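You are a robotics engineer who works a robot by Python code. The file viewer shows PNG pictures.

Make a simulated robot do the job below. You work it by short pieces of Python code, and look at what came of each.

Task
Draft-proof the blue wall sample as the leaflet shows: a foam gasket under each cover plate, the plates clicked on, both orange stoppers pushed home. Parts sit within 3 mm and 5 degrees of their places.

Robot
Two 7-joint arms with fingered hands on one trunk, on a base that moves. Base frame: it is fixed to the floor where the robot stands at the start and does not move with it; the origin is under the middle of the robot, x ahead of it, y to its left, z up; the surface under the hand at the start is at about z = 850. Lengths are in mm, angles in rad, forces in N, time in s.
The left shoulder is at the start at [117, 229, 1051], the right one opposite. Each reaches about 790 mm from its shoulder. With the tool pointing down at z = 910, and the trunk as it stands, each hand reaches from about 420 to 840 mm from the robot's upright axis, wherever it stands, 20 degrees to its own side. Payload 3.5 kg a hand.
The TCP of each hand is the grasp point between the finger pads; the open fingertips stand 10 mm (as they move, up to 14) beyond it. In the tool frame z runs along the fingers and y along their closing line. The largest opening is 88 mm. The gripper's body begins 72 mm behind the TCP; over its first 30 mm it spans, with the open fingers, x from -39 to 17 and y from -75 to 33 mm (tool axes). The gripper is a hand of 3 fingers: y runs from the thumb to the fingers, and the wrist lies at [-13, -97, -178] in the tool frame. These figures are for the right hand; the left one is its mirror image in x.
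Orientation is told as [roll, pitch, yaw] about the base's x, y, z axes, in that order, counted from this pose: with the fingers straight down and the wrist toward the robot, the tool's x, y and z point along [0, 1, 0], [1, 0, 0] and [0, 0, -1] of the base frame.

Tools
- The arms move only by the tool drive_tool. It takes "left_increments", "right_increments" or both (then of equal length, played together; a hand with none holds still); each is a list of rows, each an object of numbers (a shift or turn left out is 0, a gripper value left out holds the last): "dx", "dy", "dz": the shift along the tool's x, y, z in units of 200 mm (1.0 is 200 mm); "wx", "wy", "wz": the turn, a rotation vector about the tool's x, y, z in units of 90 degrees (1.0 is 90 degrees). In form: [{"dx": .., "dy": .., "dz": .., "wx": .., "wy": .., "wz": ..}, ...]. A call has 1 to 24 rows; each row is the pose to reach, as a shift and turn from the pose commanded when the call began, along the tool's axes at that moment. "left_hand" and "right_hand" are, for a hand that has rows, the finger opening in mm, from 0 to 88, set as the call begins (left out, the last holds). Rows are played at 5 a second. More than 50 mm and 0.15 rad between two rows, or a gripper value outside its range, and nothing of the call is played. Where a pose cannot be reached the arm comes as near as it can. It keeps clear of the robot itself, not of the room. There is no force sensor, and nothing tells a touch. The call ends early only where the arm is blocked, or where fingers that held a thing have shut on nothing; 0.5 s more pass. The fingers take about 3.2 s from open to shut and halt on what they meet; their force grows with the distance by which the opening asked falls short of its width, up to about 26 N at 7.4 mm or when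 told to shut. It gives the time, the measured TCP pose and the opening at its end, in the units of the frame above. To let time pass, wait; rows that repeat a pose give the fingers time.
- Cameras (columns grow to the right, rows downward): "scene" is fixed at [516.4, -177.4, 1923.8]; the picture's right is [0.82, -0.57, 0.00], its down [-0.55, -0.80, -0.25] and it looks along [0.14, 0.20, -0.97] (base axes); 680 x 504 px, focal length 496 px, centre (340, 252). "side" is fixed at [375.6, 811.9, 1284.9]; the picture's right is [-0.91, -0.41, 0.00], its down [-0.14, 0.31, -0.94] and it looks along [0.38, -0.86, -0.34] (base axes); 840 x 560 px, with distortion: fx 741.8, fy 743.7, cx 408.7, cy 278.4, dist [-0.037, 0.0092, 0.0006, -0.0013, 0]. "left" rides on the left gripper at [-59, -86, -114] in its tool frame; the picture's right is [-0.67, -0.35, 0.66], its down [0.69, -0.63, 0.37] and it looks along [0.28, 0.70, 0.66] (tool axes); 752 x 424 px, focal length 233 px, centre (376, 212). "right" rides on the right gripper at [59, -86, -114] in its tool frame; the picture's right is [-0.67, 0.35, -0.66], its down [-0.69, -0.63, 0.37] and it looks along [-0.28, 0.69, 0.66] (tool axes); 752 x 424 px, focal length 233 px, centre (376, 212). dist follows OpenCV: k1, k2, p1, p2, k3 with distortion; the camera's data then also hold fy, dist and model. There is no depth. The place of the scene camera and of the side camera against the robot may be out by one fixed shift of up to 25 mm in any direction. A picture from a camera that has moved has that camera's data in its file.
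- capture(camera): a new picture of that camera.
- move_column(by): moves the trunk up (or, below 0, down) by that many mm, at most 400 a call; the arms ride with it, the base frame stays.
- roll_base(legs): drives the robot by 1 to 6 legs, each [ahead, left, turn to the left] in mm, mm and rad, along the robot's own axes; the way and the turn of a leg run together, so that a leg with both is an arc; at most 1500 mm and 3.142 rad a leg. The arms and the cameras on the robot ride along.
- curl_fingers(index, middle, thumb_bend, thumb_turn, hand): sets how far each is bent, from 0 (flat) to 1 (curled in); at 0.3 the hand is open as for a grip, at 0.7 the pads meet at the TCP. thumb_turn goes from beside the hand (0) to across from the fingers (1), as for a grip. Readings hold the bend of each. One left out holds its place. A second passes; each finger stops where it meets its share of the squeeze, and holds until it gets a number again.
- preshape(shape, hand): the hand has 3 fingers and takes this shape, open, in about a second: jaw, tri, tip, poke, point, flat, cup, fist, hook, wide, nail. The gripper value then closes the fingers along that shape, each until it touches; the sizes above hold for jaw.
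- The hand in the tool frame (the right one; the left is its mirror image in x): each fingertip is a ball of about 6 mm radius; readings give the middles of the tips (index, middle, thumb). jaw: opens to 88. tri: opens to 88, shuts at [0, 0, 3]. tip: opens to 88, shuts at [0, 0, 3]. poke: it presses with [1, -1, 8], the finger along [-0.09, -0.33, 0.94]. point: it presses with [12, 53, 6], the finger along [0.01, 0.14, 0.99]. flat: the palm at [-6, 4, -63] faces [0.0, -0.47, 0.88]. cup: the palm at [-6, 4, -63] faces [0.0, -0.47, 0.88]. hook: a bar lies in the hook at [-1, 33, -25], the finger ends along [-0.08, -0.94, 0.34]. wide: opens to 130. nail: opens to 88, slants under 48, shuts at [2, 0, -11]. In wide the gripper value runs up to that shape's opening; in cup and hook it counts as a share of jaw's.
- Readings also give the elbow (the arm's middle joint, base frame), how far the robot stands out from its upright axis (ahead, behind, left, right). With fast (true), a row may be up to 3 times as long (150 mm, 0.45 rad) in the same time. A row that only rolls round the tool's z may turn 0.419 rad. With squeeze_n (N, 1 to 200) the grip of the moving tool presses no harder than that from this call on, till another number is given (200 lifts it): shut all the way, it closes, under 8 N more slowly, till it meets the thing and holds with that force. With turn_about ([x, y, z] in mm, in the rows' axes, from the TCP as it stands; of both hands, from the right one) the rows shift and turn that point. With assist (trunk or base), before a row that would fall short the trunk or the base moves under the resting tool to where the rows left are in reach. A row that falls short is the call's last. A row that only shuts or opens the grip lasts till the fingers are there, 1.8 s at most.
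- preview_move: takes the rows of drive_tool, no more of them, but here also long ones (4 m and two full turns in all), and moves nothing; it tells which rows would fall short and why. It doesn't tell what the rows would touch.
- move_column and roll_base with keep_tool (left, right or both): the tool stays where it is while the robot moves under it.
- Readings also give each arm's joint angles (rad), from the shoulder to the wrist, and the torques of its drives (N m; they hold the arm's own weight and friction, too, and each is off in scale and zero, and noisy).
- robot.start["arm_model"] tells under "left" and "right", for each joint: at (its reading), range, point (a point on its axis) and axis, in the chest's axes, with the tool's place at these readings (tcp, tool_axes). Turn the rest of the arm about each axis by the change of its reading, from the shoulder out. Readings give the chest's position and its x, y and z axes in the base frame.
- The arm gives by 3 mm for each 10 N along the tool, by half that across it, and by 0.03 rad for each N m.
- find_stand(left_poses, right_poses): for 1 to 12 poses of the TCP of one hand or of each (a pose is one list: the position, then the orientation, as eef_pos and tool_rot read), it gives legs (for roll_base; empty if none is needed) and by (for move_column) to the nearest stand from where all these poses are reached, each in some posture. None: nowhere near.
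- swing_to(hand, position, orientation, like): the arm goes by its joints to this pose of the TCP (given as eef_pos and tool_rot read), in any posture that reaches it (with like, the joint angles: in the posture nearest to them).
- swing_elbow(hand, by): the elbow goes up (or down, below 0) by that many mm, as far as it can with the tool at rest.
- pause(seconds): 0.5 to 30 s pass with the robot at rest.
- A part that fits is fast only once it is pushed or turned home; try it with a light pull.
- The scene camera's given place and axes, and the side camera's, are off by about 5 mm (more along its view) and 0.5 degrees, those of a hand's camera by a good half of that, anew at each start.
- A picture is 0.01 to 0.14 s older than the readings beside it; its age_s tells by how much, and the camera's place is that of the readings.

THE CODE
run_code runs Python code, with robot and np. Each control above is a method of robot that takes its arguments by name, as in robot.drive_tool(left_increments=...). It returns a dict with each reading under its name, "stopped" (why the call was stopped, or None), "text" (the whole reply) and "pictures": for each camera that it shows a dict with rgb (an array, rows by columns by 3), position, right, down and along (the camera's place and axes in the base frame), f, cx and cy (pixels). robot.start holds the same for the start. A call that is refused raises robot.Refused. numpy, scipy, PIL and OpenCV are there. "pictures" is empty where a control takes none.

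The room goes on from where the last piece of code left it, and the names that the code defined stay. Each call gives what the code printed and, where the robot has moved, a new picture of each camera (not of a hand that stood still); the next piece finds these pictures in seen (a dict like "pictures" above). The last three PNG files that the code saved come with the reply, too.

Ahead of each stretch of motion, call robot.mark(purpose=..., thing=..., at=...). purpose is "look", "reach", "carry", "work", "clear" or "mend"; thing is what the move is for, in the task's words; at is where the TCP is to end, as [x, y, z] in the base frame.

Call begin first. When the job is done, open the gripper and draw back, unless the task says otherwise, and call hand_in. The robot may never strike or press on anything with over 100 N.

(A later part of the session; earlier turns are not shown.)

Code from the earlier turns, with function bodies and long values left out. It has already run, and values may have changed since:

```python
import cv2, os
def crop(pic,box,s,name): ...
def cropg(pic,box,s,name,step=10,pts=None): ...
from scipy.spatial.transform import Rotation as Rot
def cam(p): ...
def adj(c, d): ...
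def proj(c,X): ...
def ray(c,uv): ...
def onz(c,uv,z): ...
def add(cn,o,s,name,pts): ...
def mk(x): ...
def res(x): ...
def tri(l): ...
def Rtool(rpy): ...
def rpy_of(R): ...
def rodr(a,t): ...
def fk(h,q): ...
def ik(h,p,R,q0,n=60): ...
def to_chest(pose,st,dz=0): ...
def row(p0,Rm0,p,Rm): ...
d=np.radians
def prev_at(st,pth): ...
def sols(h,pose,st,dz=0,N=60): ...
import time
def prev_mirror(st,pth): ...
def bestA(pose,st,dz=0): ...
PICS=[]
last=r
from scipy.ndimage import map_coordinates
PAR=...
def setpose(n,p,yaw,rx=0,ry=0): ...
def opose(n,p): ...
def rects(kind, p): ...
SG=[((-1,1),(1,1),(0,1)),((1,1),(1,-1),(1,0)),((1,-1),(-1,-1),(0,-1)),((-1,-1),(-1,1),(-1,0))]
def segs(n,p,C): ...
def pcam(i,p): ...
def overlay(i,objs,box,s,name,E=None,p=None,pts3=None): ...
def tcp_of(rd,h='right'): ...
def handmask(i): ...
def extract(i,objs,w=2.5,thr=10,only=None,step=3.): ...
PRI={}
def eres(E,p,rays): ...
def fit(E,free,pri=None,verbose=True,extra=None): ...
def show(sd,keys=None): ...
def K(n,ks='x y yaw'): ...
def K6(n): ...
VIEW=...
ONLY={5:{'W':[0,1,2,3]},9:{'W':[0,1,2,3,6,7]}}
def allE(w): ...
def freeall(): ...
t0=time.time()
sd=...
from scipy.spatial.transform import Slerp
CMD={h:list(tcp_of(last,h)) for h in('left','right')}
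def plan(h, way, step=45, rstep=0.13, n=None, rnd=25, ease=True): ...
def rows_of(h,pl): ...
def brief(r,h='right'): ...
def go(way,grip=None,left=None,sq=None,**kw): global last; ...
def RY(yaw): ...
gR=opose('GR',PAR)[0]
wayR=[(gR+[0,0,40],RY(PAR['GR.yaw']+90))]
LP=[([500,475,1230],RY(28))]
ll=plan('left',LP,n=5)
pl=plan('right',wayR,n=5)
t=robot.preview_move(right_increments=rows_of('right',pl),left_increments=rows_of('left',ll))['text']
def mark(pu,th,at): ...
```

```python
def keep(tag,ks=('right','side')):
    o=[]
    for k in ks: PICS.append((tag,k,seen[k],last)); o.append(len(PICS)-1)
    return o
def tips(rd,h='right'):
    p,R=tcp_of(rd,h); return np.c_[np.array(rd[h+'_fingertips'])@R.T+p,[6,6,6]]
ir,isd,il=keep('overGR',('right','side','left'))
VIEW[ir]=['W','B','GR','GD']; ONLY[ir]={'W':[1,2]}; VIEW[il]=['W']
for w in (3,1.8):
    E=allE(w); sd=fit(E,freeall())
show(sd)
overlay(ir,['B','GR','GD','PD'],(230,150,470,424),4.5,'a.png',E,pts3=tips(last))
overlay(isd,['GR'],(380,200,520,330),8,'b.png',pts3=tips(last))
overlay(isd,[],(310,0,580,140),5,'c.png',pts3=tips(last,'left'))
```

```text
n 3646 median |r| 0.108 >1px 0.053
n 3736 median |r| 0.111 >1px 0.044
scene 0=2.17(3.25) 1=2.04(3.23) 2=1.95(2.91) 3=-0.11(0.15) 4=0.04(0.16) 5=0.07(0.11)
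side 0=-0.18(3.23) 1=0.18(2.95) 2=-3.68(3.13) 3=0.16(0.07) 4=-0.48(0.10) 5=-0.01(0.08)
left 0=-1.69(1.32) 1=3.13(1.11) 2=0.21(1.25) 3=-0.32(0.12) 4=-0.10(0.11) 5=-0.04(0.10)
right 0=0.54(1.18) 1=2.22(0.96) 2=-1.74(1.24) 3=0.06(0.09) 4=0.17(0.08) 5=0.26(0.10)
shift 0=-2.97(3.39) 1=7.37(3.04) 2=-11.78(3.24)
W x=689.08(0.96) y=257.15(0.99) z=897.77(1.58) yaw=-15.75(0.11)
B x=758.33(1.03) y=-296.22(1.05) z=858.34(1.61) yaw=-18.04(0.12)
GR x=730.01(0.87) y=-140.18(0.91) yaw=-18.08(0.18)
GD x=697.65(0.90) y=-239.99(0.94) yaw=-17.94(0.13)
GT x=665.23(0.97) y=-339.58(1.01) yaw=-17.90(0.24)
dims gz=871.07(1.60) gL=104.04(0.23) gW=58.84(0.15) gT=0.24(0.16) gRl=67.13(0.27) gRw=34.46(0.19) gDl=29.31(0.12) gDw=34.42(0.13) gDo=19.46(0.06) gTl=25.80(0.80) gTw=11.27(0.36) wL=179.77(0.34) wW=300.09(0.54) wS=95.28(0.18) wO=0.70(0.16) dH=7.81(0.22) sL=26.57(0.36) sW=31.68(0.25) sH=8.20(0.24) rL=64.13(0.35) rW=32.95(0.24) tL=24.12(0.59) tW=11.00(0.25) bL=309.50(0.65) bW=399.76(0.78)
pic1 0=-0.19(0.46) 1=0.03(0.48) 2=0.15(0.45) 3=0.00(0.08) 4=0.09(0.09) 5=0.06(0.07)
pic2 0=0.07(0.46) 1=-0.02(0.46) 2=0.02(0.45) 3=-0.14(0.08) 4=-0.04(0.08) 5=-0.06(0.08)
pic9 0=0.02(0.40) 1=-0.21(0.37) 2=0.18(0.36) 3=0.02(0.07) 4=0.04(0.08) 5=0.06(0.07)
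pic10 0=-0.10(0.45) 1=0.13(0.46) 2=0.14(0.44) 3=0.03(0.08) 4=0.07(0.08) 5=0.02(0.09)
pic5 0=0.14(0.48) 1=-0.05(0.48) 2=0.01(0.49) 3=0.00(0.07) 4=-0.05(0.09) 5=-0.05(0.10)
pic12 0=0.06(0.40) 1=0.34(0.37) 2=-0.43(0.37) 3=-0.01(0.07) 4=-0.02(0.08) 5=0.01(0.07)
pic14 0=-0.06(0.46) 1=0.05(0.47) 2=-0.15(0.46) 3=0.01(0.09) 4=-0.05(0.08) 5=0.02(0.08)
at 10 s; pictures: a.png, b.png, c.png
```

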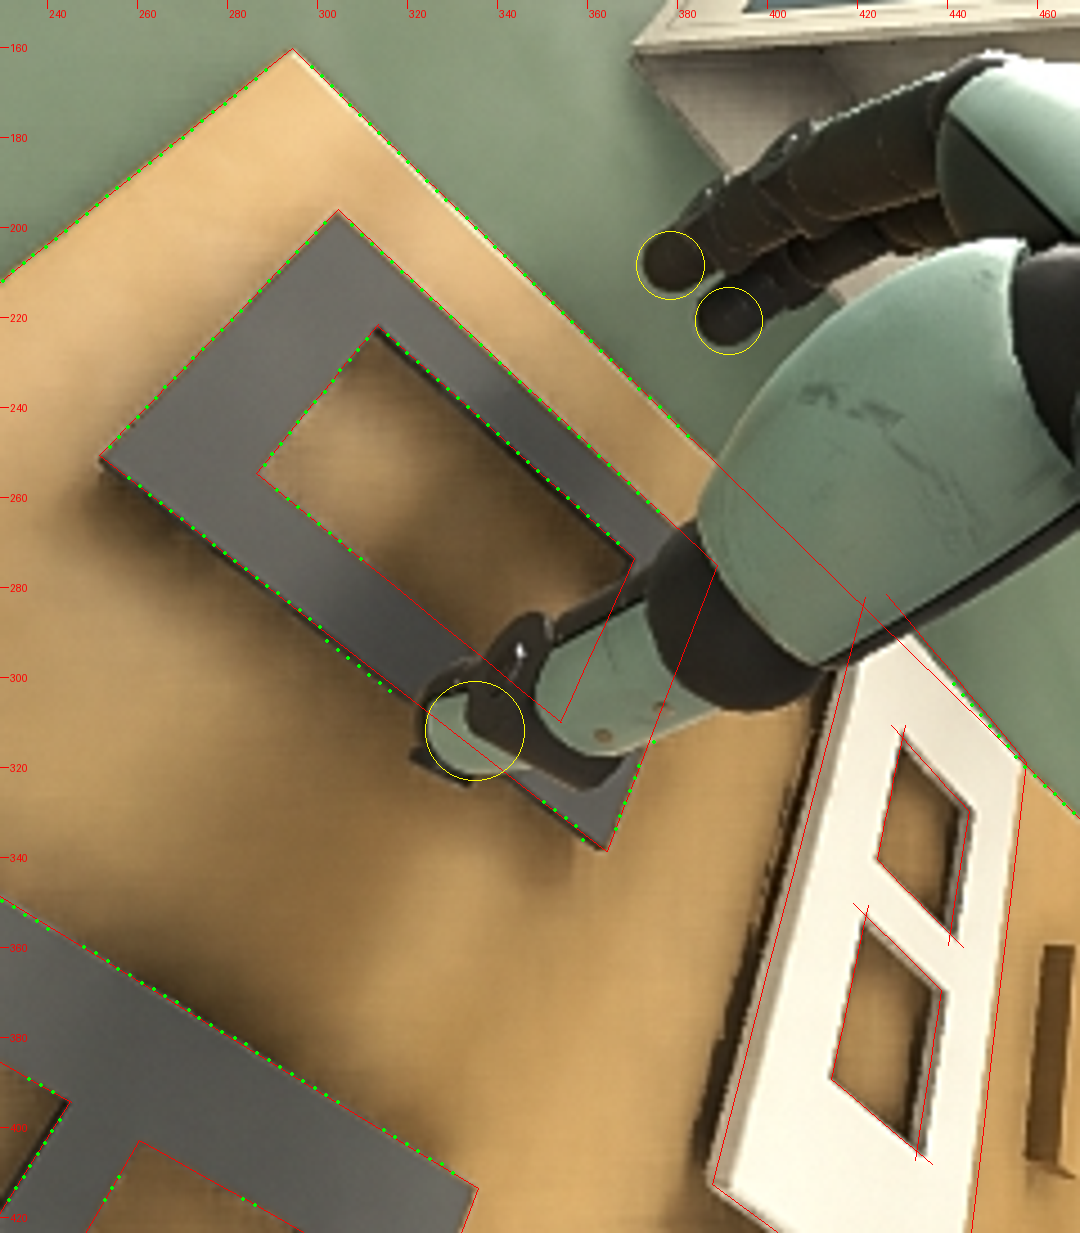

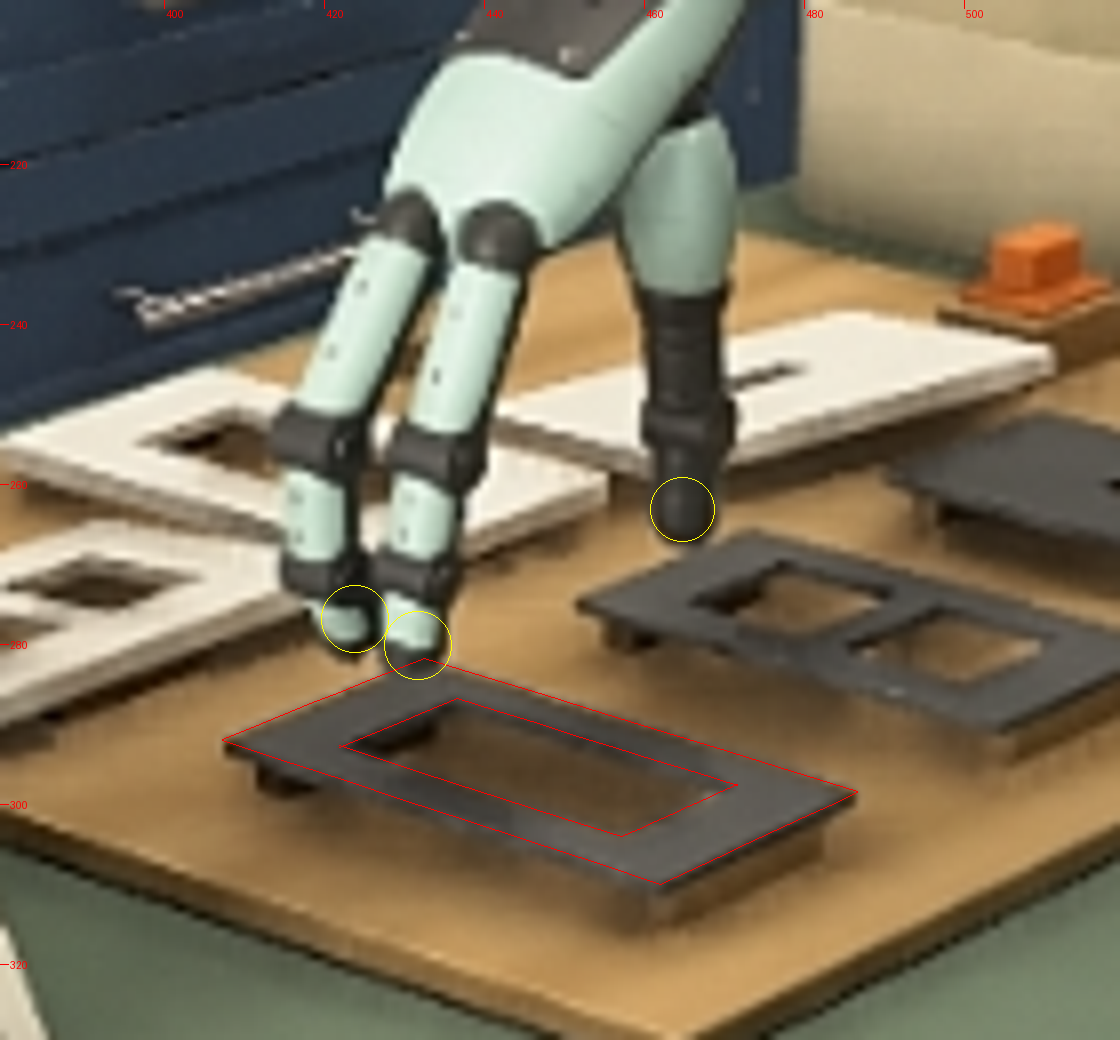

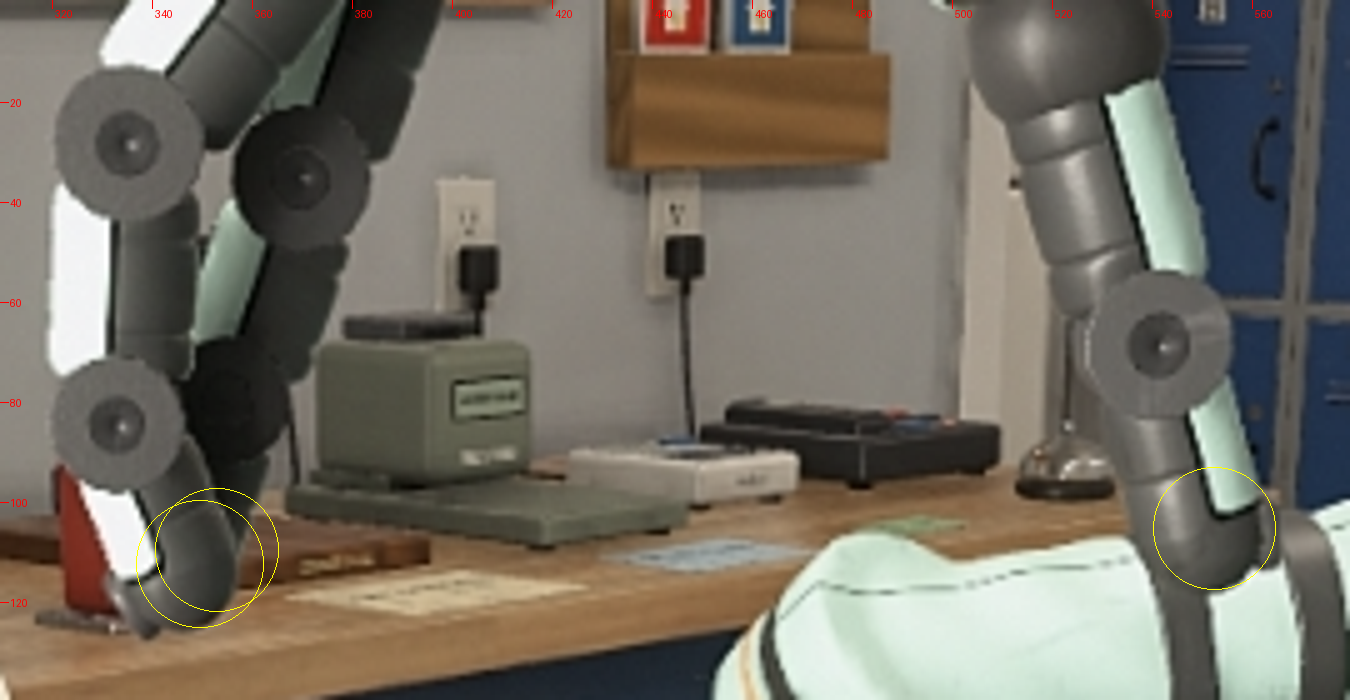

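```python
OFF=np.array([-.3,.6,.2])
gR=opose('GR',PAR)[0]; RG=RY(PAR['GR.yaw']+90)
tg=gR+[0,0,1.9]-OFF
r=go([(tg,RG)],step=20)
r=go([(tg,RG)],grip=0,sq=6)
```

```text
t 10.6 stopped None pos [ 729.2 -141.   872. ] rpy [-0.06  0.23 72.14] err [-1.11 -0.22 -0.77] [-0.24  0.02  0.22] w 72.3 tips [[5.6, 42.0, 4.0], [-9.3, 41.7, 2.8], [-0.4, -42.9, 1.7]] 
   q [2.224, 1.909, -2.114, 1.899, 2.58, -1.007, -0.695] tau [6.42, -1.79, 5.98, -0.88, 0.13, 0.22, 0.1] elbow [456.6, -360.9, 1123.5] chest [241.2, 123.6, 1030.2]
t 12.1 stopped None pos [ 729.3 -140.9  872.3] rpy [-0.06  0.11 72.14] err [-1.01 -0.12 -0.47] [-0.13 -0.02  0.22] w 55.0 tips [[5.3, 34.3, 2.9], [-9.1, 34.3, 3.8], [0.0, -34.5, 3.3]] 
   q [2.224, 1.911, -2.114, 1.899, 2.58, -1.007, -0.695] tau [6.3, -2.25, 5.9, -1.03, 0.19, 0.21, 0.05] elbow [456.6, -360.9, 1123.5] chest [241.2, 123.6, 1030.2]
at 12 s; pictures: scene, right, side
```

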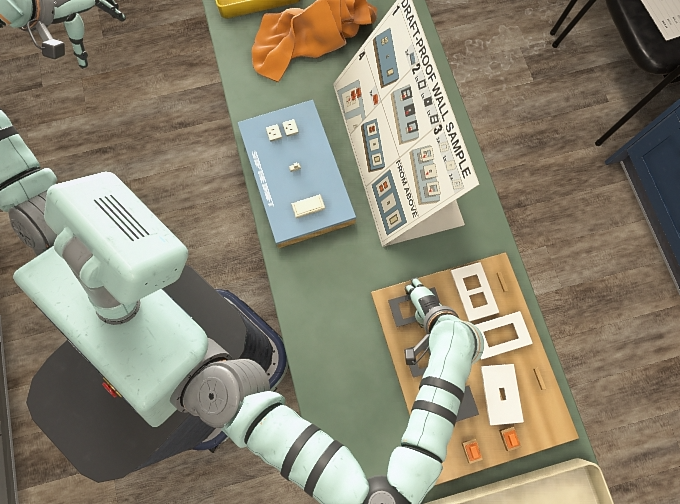

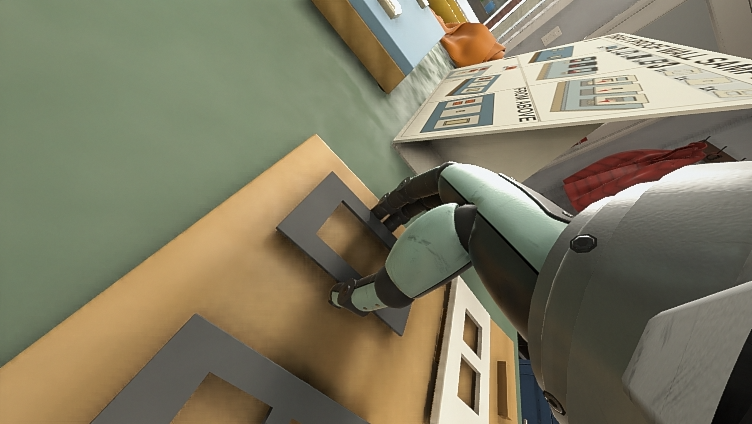

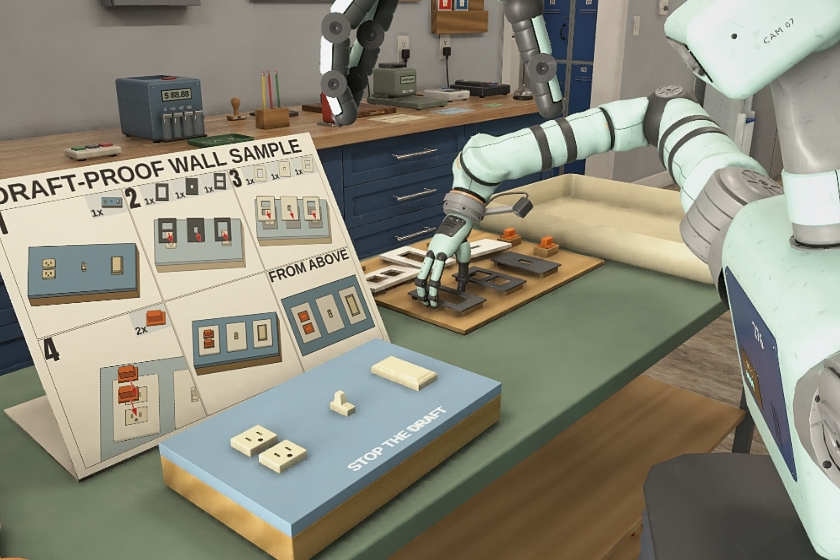

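```python
ir,isd=keep('gripGR')
def clone(n,src=None,pose=None):
    t,R=pose if pose is not None else opose(src,PAR); e=Rot.from_matrix(R).as_euler('xyz',degrees=True); setpose(n,t,e[2],e[0],e[1])
clone('GR_g','GR')
VIEW[ir]=['W','B','GD']; ONLY[ir]={'W':[1,2]}
for w in (3,1.8):
    E=allE(w); sd=fit(E,freeall())
show(sd,['right','W','GR','dims',f'pic{ir}'])
for w in (3,1.8):
    E2=extract(ir,['GR_g'],w)+extract(isd,['GR_g'],w); s2=fit(E2,K('GR_g','x y z rx ry yaw'))
show(s2)
overlay(ir,['B','GR_g','GD'],(260,150,450,350),6,'a.png',E2,pts3=tips(last))
overlay(isd,['GR_g'],(395,260,505,330),10,'b.png',E2,pts3=tips(last))
```

```text
n 4011 median |r| 0.107 >1px 0.052
n 4099 median |r| 0.111 >1px 0.042
right 0=0.58(1.17) 1=2.38(0.95) 2=-1.83(1.23) 3=0.06(0.09) 4=0.15(0.08) 5=0.26(0.09)
W x=689.09(0.93) y=257.09(0.96) z=897.63(1.56) yaw=-15.77(0.11)
GR x=730.04(0.85) y=-140.35(0.89) yaw=-18.08(0.17)
dims gz=870.89(1.58) gL=104.11(0.22) gW=58.85(0.14) gT=0.22(0.15) gRl=67.17(0.26) gRw=34.46(0.19) gDl=29.31(0.10) gDw=34.47(0.12) gDo=19.46(0.06) gTl=25.77(0.79) gTw=11.27(0.36) wL=179.81(0.33) wW=300.18(0.53) wS=95.33(0.18) wO=0.93(0.16) dH=7.68(0.22) sL=25.93(0.37) sW=31.57(0.26) sH=8.31(0.24) rL=63.90(0.34) rW=33.03(0.24) tL=22.64(0.62) tW=11.01(0.26) bL=309.65(0.62) bW=399.91(0.75)
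pic15 0=0.26(0.34) 1=-0.05(0.31) 2=-0.07(0.31) 3=-0.04(0.07) 4=-0.08(0.07) 5=-0.02(0.07)
n 176 median |r| 0.123 >1px 0.119
n 177 median |r| 0.116 >1px 0.102
GR_g x=730.29(0.09) y=-139.38(0.12) z=870.82(0.12) rx=-0.49(0.24) ry=0.30(0.17) yaw=-18.94(0.20)
at 12 s; pictures: a.png, b.png
```

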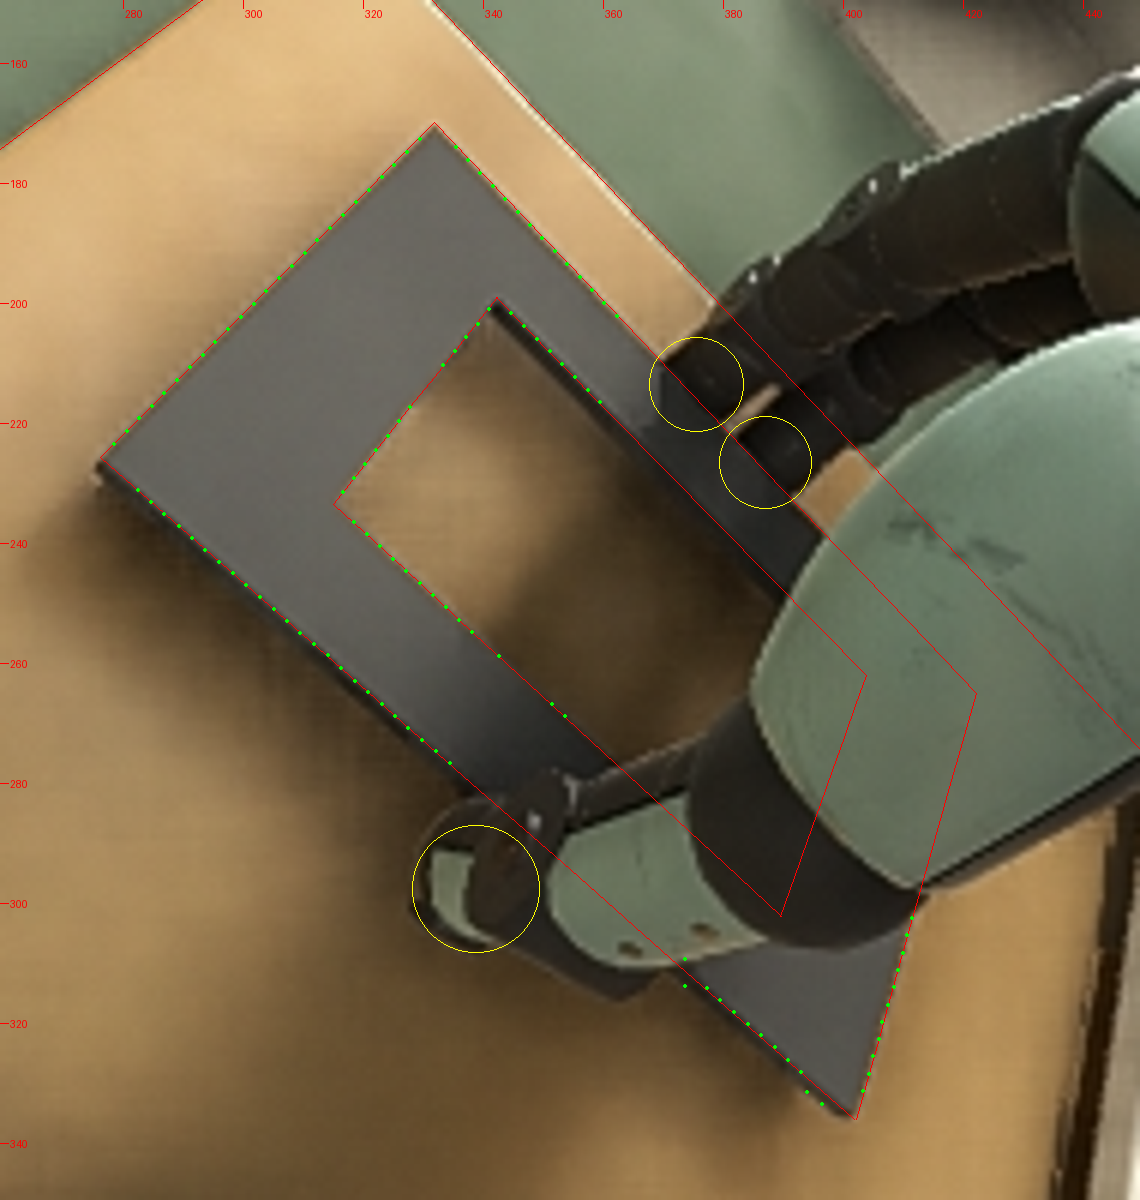

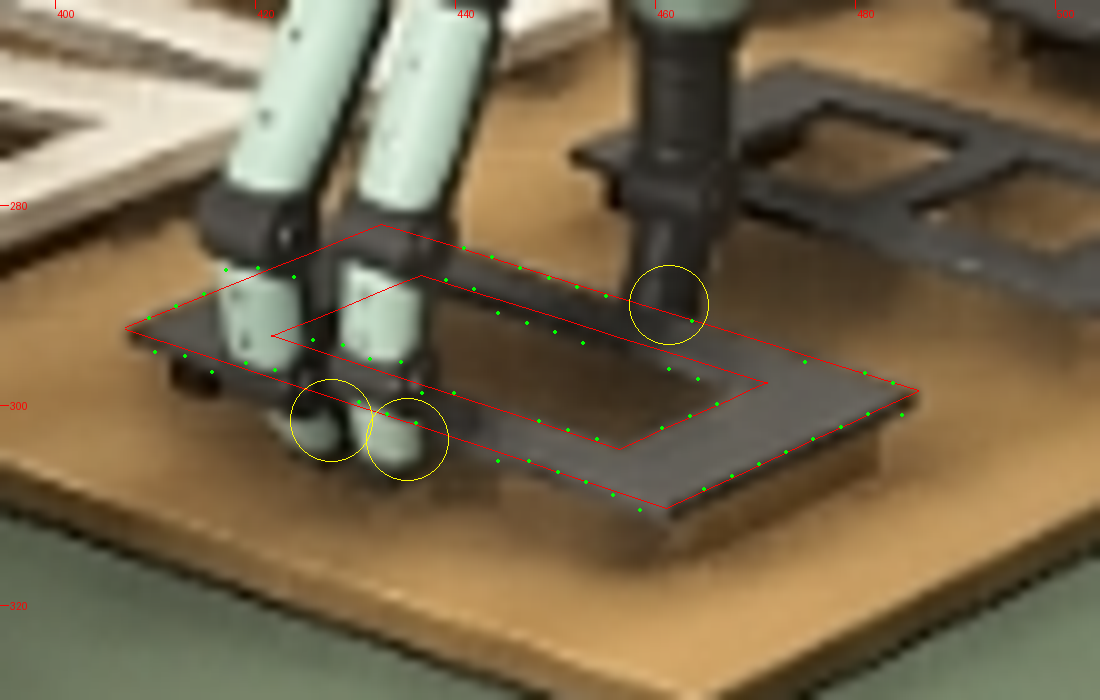

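```python
def place(kind,h,dx=0,dy=0):
    t,R=opose('W',PAR); y={'R':-1,'T':0,'D':1}[kind]*PAR['wS']
    return t+R@np.array([PAR['wO']+dx,y+dy,h]),R
def tool_for(cur,des,cmd=None):
    cmd=cmd or CMD['right']; dR=des[1]@cur[1].T
    return des[0]+dR@(cmd[0]-cur[0]),dR@cmd[1]
def preview(way,**kw):
    return robot.preview_move(right_increments=rows_of('right',plan('right',way,**kw)))['text'].split('\n')[0]
PAR['GR_g.rx']=0;PAR['GR_g.ry']=0
cur=opose('GR_g',PAR); des=place('R',24); p1,R1=tool_for(cur,des); p0,Rr=CMD['right']
way=[(p0+[0,0,45],Rr),([685,-20,950],R1),(p1+[0,0,25],R1),(p1,R1)]
t=preview(way); print(t)
if t.startswith('every'):
    mark('carry','foam gasket for the rocker switch',p1+[0,0,-16])
    r=go(way)
```

```text
every row is in reach
t 14.7 stopped None pos [664.6 163.1 922.2] rpy [-0.11  0.06 74.71] err [ 0.42 -0.6  -1.38] [-0.09 -0.1  -0.37] w 54.8 tips [[5.3, 34.3, 2.9], [-9.1, 34.3, 3.8], [1.0, -34.0, 2.9]] 
   q [2.457, 1.159, -2.019, 2.107, 2.03, -0.579, 0.356] tau [10.37, 1.18, 4.87, -2.32, -0.14, 0.4, 0.05] elbow [580.8, -189.8, 1212.4] chest [240.1, 125.1, 1030.6]
at 15 s; pictures: scene, right, side
```

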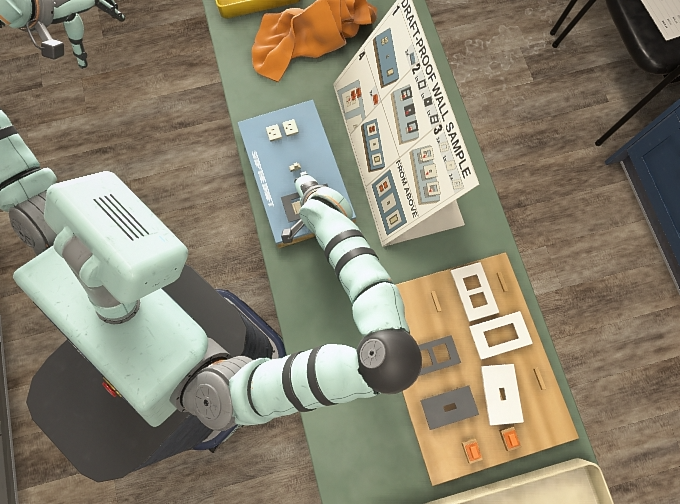

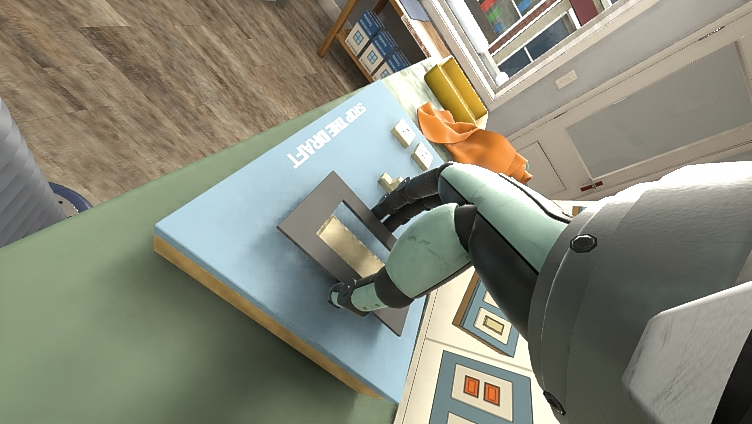

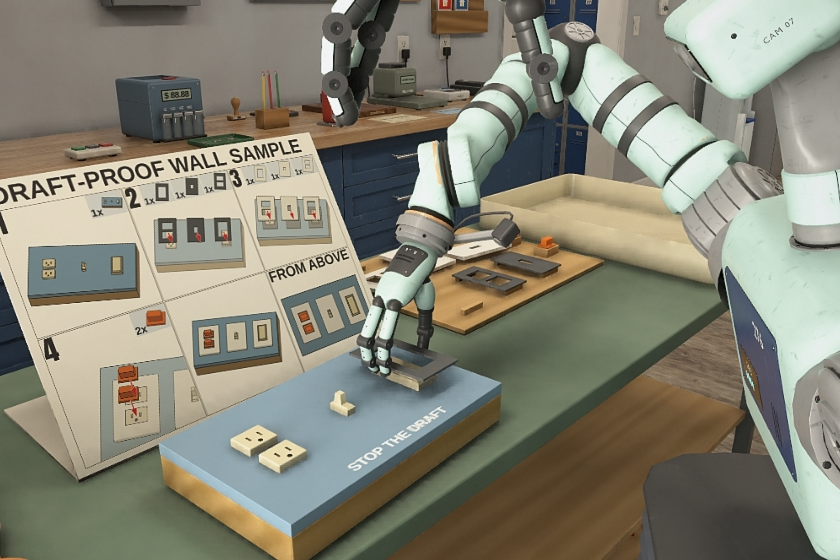

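```python
irg=ir
ir,isd=keep('hovGR')
def carried(n,src,i0,i1):
    c0,c1=pcam(i0,PAR),pcam(i1,PAR); t,R=opose(src,PAR); M=c1['R'].T@c0['R']; clone(n,pose=(c1['C']+M@(t-c0['C']),M@R))
PAR['gT2']=3.; PRI['gT2']=(3,.5)
def segs(n,p,C):
    t,R=opose(n,p); Cl=R.T@(C-t); out=[]
    for (cx,cy,L,W,zt,zb,hole) in rects(n.split('_')[0],p):
        if n[0]=='G' and '_h' in n: zb=-p['gT2']
        for a,b,nn in SG:
            A=(cx+a[0]*L/2,cy+a[1]*W/2); B=(cx+b[0]*L/2,cy+b[1]*W/2)
            front=((Cl[0]-A[0])*nn[0]+(Cl[1]-A[1])*nn[1])*(-1 if hole else 1)>0; z=zb if front else zt
            out.append([[A[0],A[1],z],[B[0],B[1],z]])
    return np.array(out)@R.T+t
VIEW[ir]=['W']; ONLY[ir]={'W':[0,1,2,3]}
for w in (3,1.8):
    E=allE(w); sd=fit(E,freeall())
show(sd,['right','W','dims',f'pic{ir}'])
carried('GR_h','GR_g',irg,ir); print(opose('GR_h',PAR)[0])
def rel(n,kind,**kw):
    t,R=opose(n,PAR); t0,R0_=place(kind,0,**kw); print(n,'rel. to place',R0_.T@(t-t0),'rot',Rot.from_matrix(R0_.T@R).as_euler('xyz',degrees=True))
for w in (3,1.8):
    E2=extract(ir,['GR_h'],w)+extract(isd,['GR_h'],w); s2=fit(E2,K('GR_h','x y z rx ry yaw')+['gT2'])
show(s2); rel('GR_h','R')
overlay(ir,['W','GR_h'],(260,105,450,350),5.5,'a.png',E2)
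overlay(isd,['GR_h','W'],(320,325,470,425),10,'b.png',E2)
cropg(seen['right'],(365,105,445,205),12,'c.png')
```

```text
n 4252 median |r| 0.106 >1px 0.051
n 4330 median |r| 0.107 >1px 0.041
right 0=0.40(1.15) 1=1.74(0.90) 2=-1.92(1.20) 3=0.11(0.08) 4=0.15(0.07) 5=0.24(0.08)
W x=689.05(0.85) y=256.52(0.92) z=897.81(1.55) yaw=-15.79(0.09)
dims gz=871.23(1.56) gL=104.00(0.20) gW=58.77(0.13) gT=0.21(0.15) gRl=67.08(0.26) gRw=34.39(0.19) gDl=29.28(0.10) gDw=34.42(0.12) gDo=19.44(0.06) gTl=25.74(0.79) gTw=11.30(0.36) wL=179.52(0.29) wW=299.91(0.50) wS=95.23(0.16) wO=1.14(0.16) dH=7.66(0.22) sL=25.43(0.36) sW=31.55(0.26) sH=8.29(0.24) rL=63.48(0.34) rW=33.00(0.24) tL=22.49(0.63) tW=11.02(0.25) bL=309.28(0.57) bW=399.38(0.68)
pic17 0=0.08(0.41) 1=-0.66(0.39) 2=-0.00(0.37) 3=-0.03(0.08) 4=0.02(0.09) 5=-0.05(0.09)
[664.75 165.5  921.82]
n 190 median |r| 0.151 >1px 0.179
n 179 median |r| 0.152 >1px 0.078
GR_h x=664.45(0.10) y=165.44(0.08) z=921.85(0.11) rx=-0.35(0.23) ry=1.61(0.15) yaw=-16.15(0.18)
dims gT2=2.68(0.16)
GR_h rel. to place [-0.02  0.89 24.04] rot [-0.35  1.61 -0.35]
at 15 s; pictures: a.png, b.png, c.png
```

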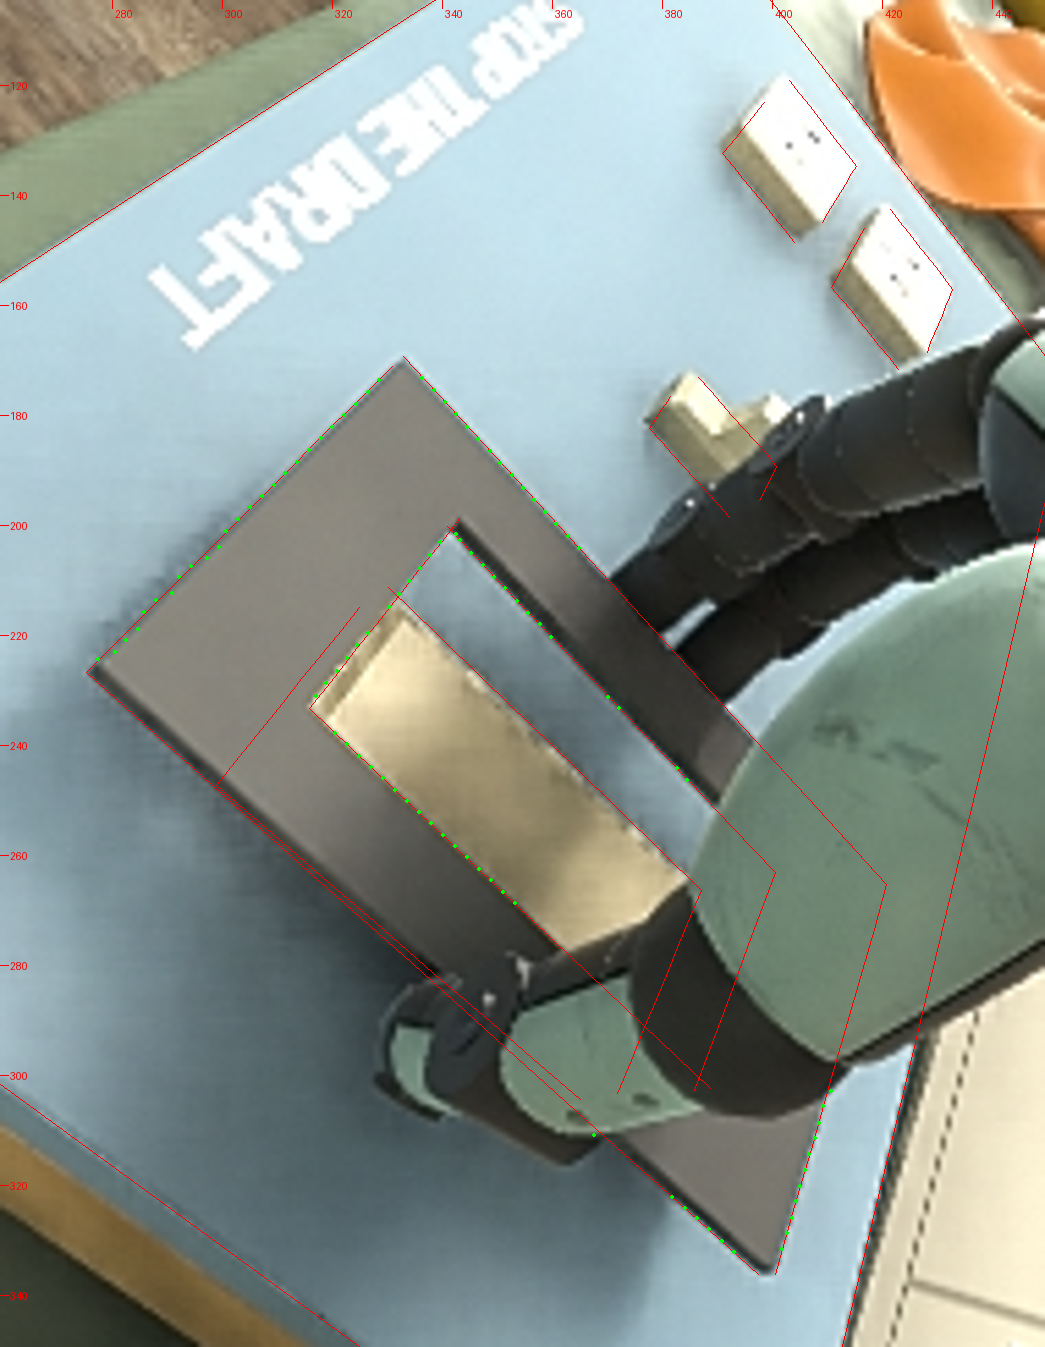

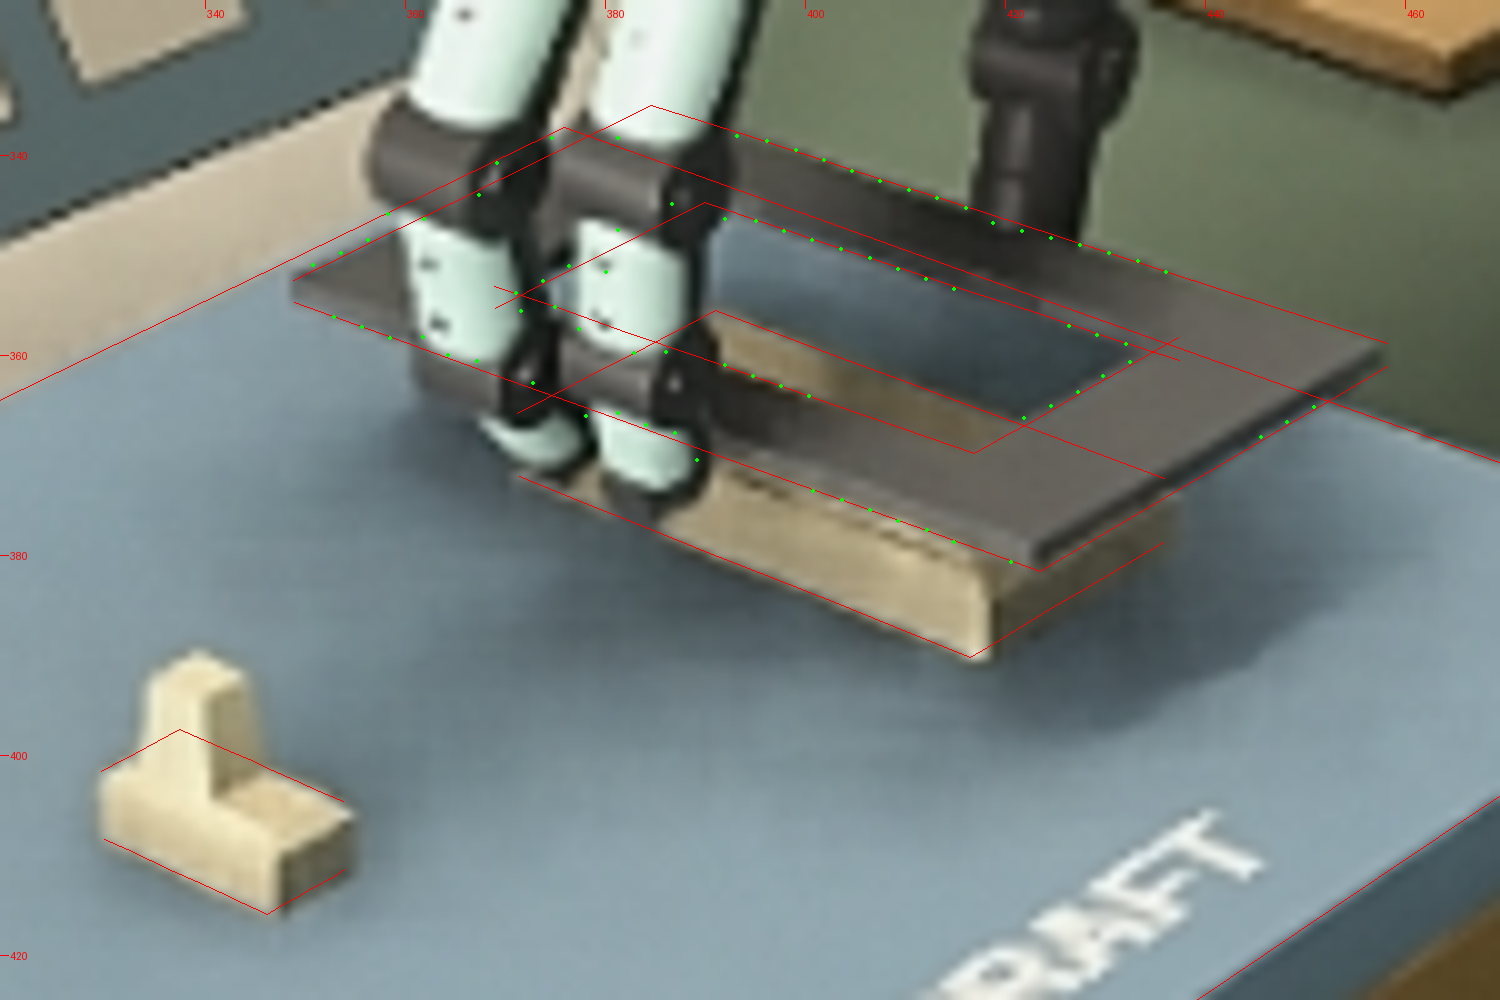

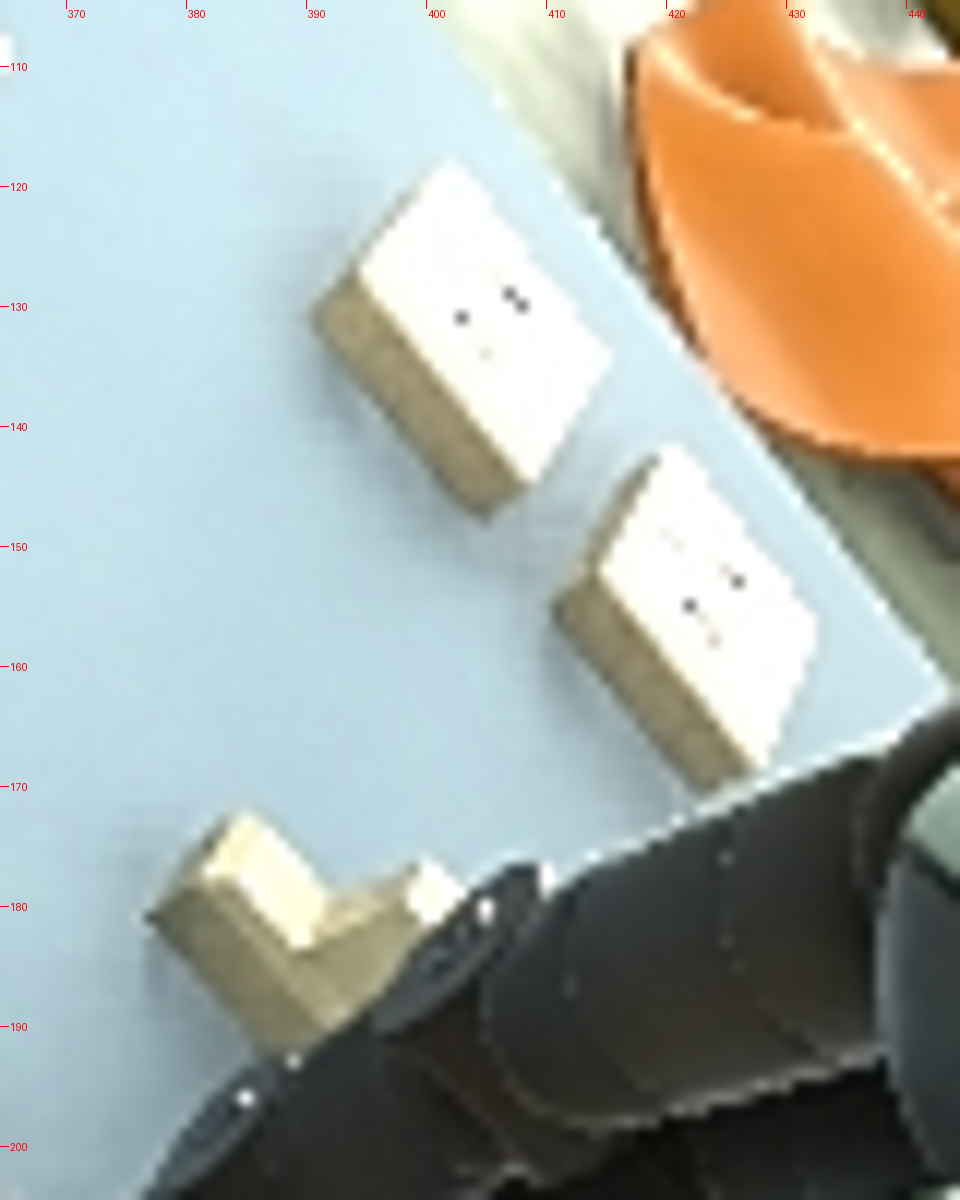

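```python
for i in VIEW:
    if i not in ONLY or len(ONLY[i]['W'])>4: ONLY[i]={'W':[0,1,2,3]}
def freeall():
    fr=K6('scene')+K6('side')+K6('left')+K6('right')+[f'shift.{j}' for j in range(3)]+K('W','x y z yaw')+K('B','x y z yaw')+K('GR')+K('GD')+K('GT')
    fr+='gz gL gW gT gRl gRw gDl gDw gDo gTl gTw wL wW bL bW'.split()
    for i in VIEW:
        if PICS[i][1] in('left','right'): fr+=K6(f'pic{i}')
    return fr
for w in (2,1.8):
    E=allE(w); sd=fit(E,freeall())
show(sd,['right','W','dims',f'pic{ir}'])
def wloc(i,uv,h=0):
    t,R=opose('W',PAR); return R.T@(onz(pcam(i,PAR),uv,t[2]+h)-t)
for n,pts in dict(rocker=[(938,166),(1223,278),(1336,208)],toggle=[(692,380),(797,430),(844,402)],far=[(95,606),(215,673),(376,580)],near=[(266,703),(392,774),(552,673)]).items():
    print(n,[wloc(3,np.array(p)/6+[215,345])[:2] for p in pts])
print('hand',[wloc(ir,np.array(p)/12+[365,105])[:2] for p in [(310,318),(483,524),(548,608),(143,917)]])
print('wall',[wloc(3,np.array(p)/4+[150,325])[:2] for p in [(566,798),(36,472),(907,52),(1407,232)]])
avg=np.mean([PICS[i][2]['rgb'] for i in (3,7,11,13,16)],0).astype(np.uint8)
cropg(avg,(360,345,450,400),16,'a.png'); cropg(avg,(225,415,315,480),16,'b.png')
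cropg(PICS[10][2],(570,150,640,220),14,'c.png')
```

```text
n 3946 median |r| 0.096 >1px 0.03
n 3939 median |r| 0.095 >1px 0.027
right 0=0.19(1.17) 1=1.71(0.91) 2=-1.89(1.22) 3=0.10(0.08) 4=0.15(0.07) 5=0.26(0.08)
W x=688.74(0.88) y=256.42(0.94) z=897.65(1.56) yaw=-15.76(0.10)
dims gz=871.12(1.57) gL=103.99(0.21) gW=58.77(0.13) gT=0.23(0.16) gRl=67.09(0.26) gRw=34.40(0.19) gDl=29.28(0.10) gDw=34.43(0.12) gDo=19.44(0.06) gTl=25.71(0.78) gTw=11.36(0.36) wL=179.52(0.30) wW=299.82(0.55) bL=309.37(0.57) bW=399.46(0.69)
pic17 0=0.02(0.41) 1=-0.61(0.39) 2=-0.08(0.38) 3=-0.03(0.08) 4=0.03(0.09) 5=-0.04(0.09)
rocker [array([ 33.27, -78.32]), array([-32.97, -78.77]), array([ -32.47, -111.76])]
toggle [array([13.2 ,  4.77]), array([-11.34,   5.21]), array([-11.13,  -6.17])]
far [array([ 34.83, 110.92]), array([  6.73, 110.75]), array([ 7.51, 78.7 ])]
near [array([ -5.1 , 110.94]), array([-32.68, 110.9 ]), array([-31.64,  78.72])]
hand [array([-32.65,  80.6 ]), array([-5.01, 81.43]), array([ 6.17, 80.85]), array([-11.96,  -5.29])]
wall [array([-89.67, 149.77]), array([ 89.48, 150.31]), array([  88.87, -149.54]), array([ -89.75, -149.32])]
at 15 s; pictures: a.png, b.png, c.png
```

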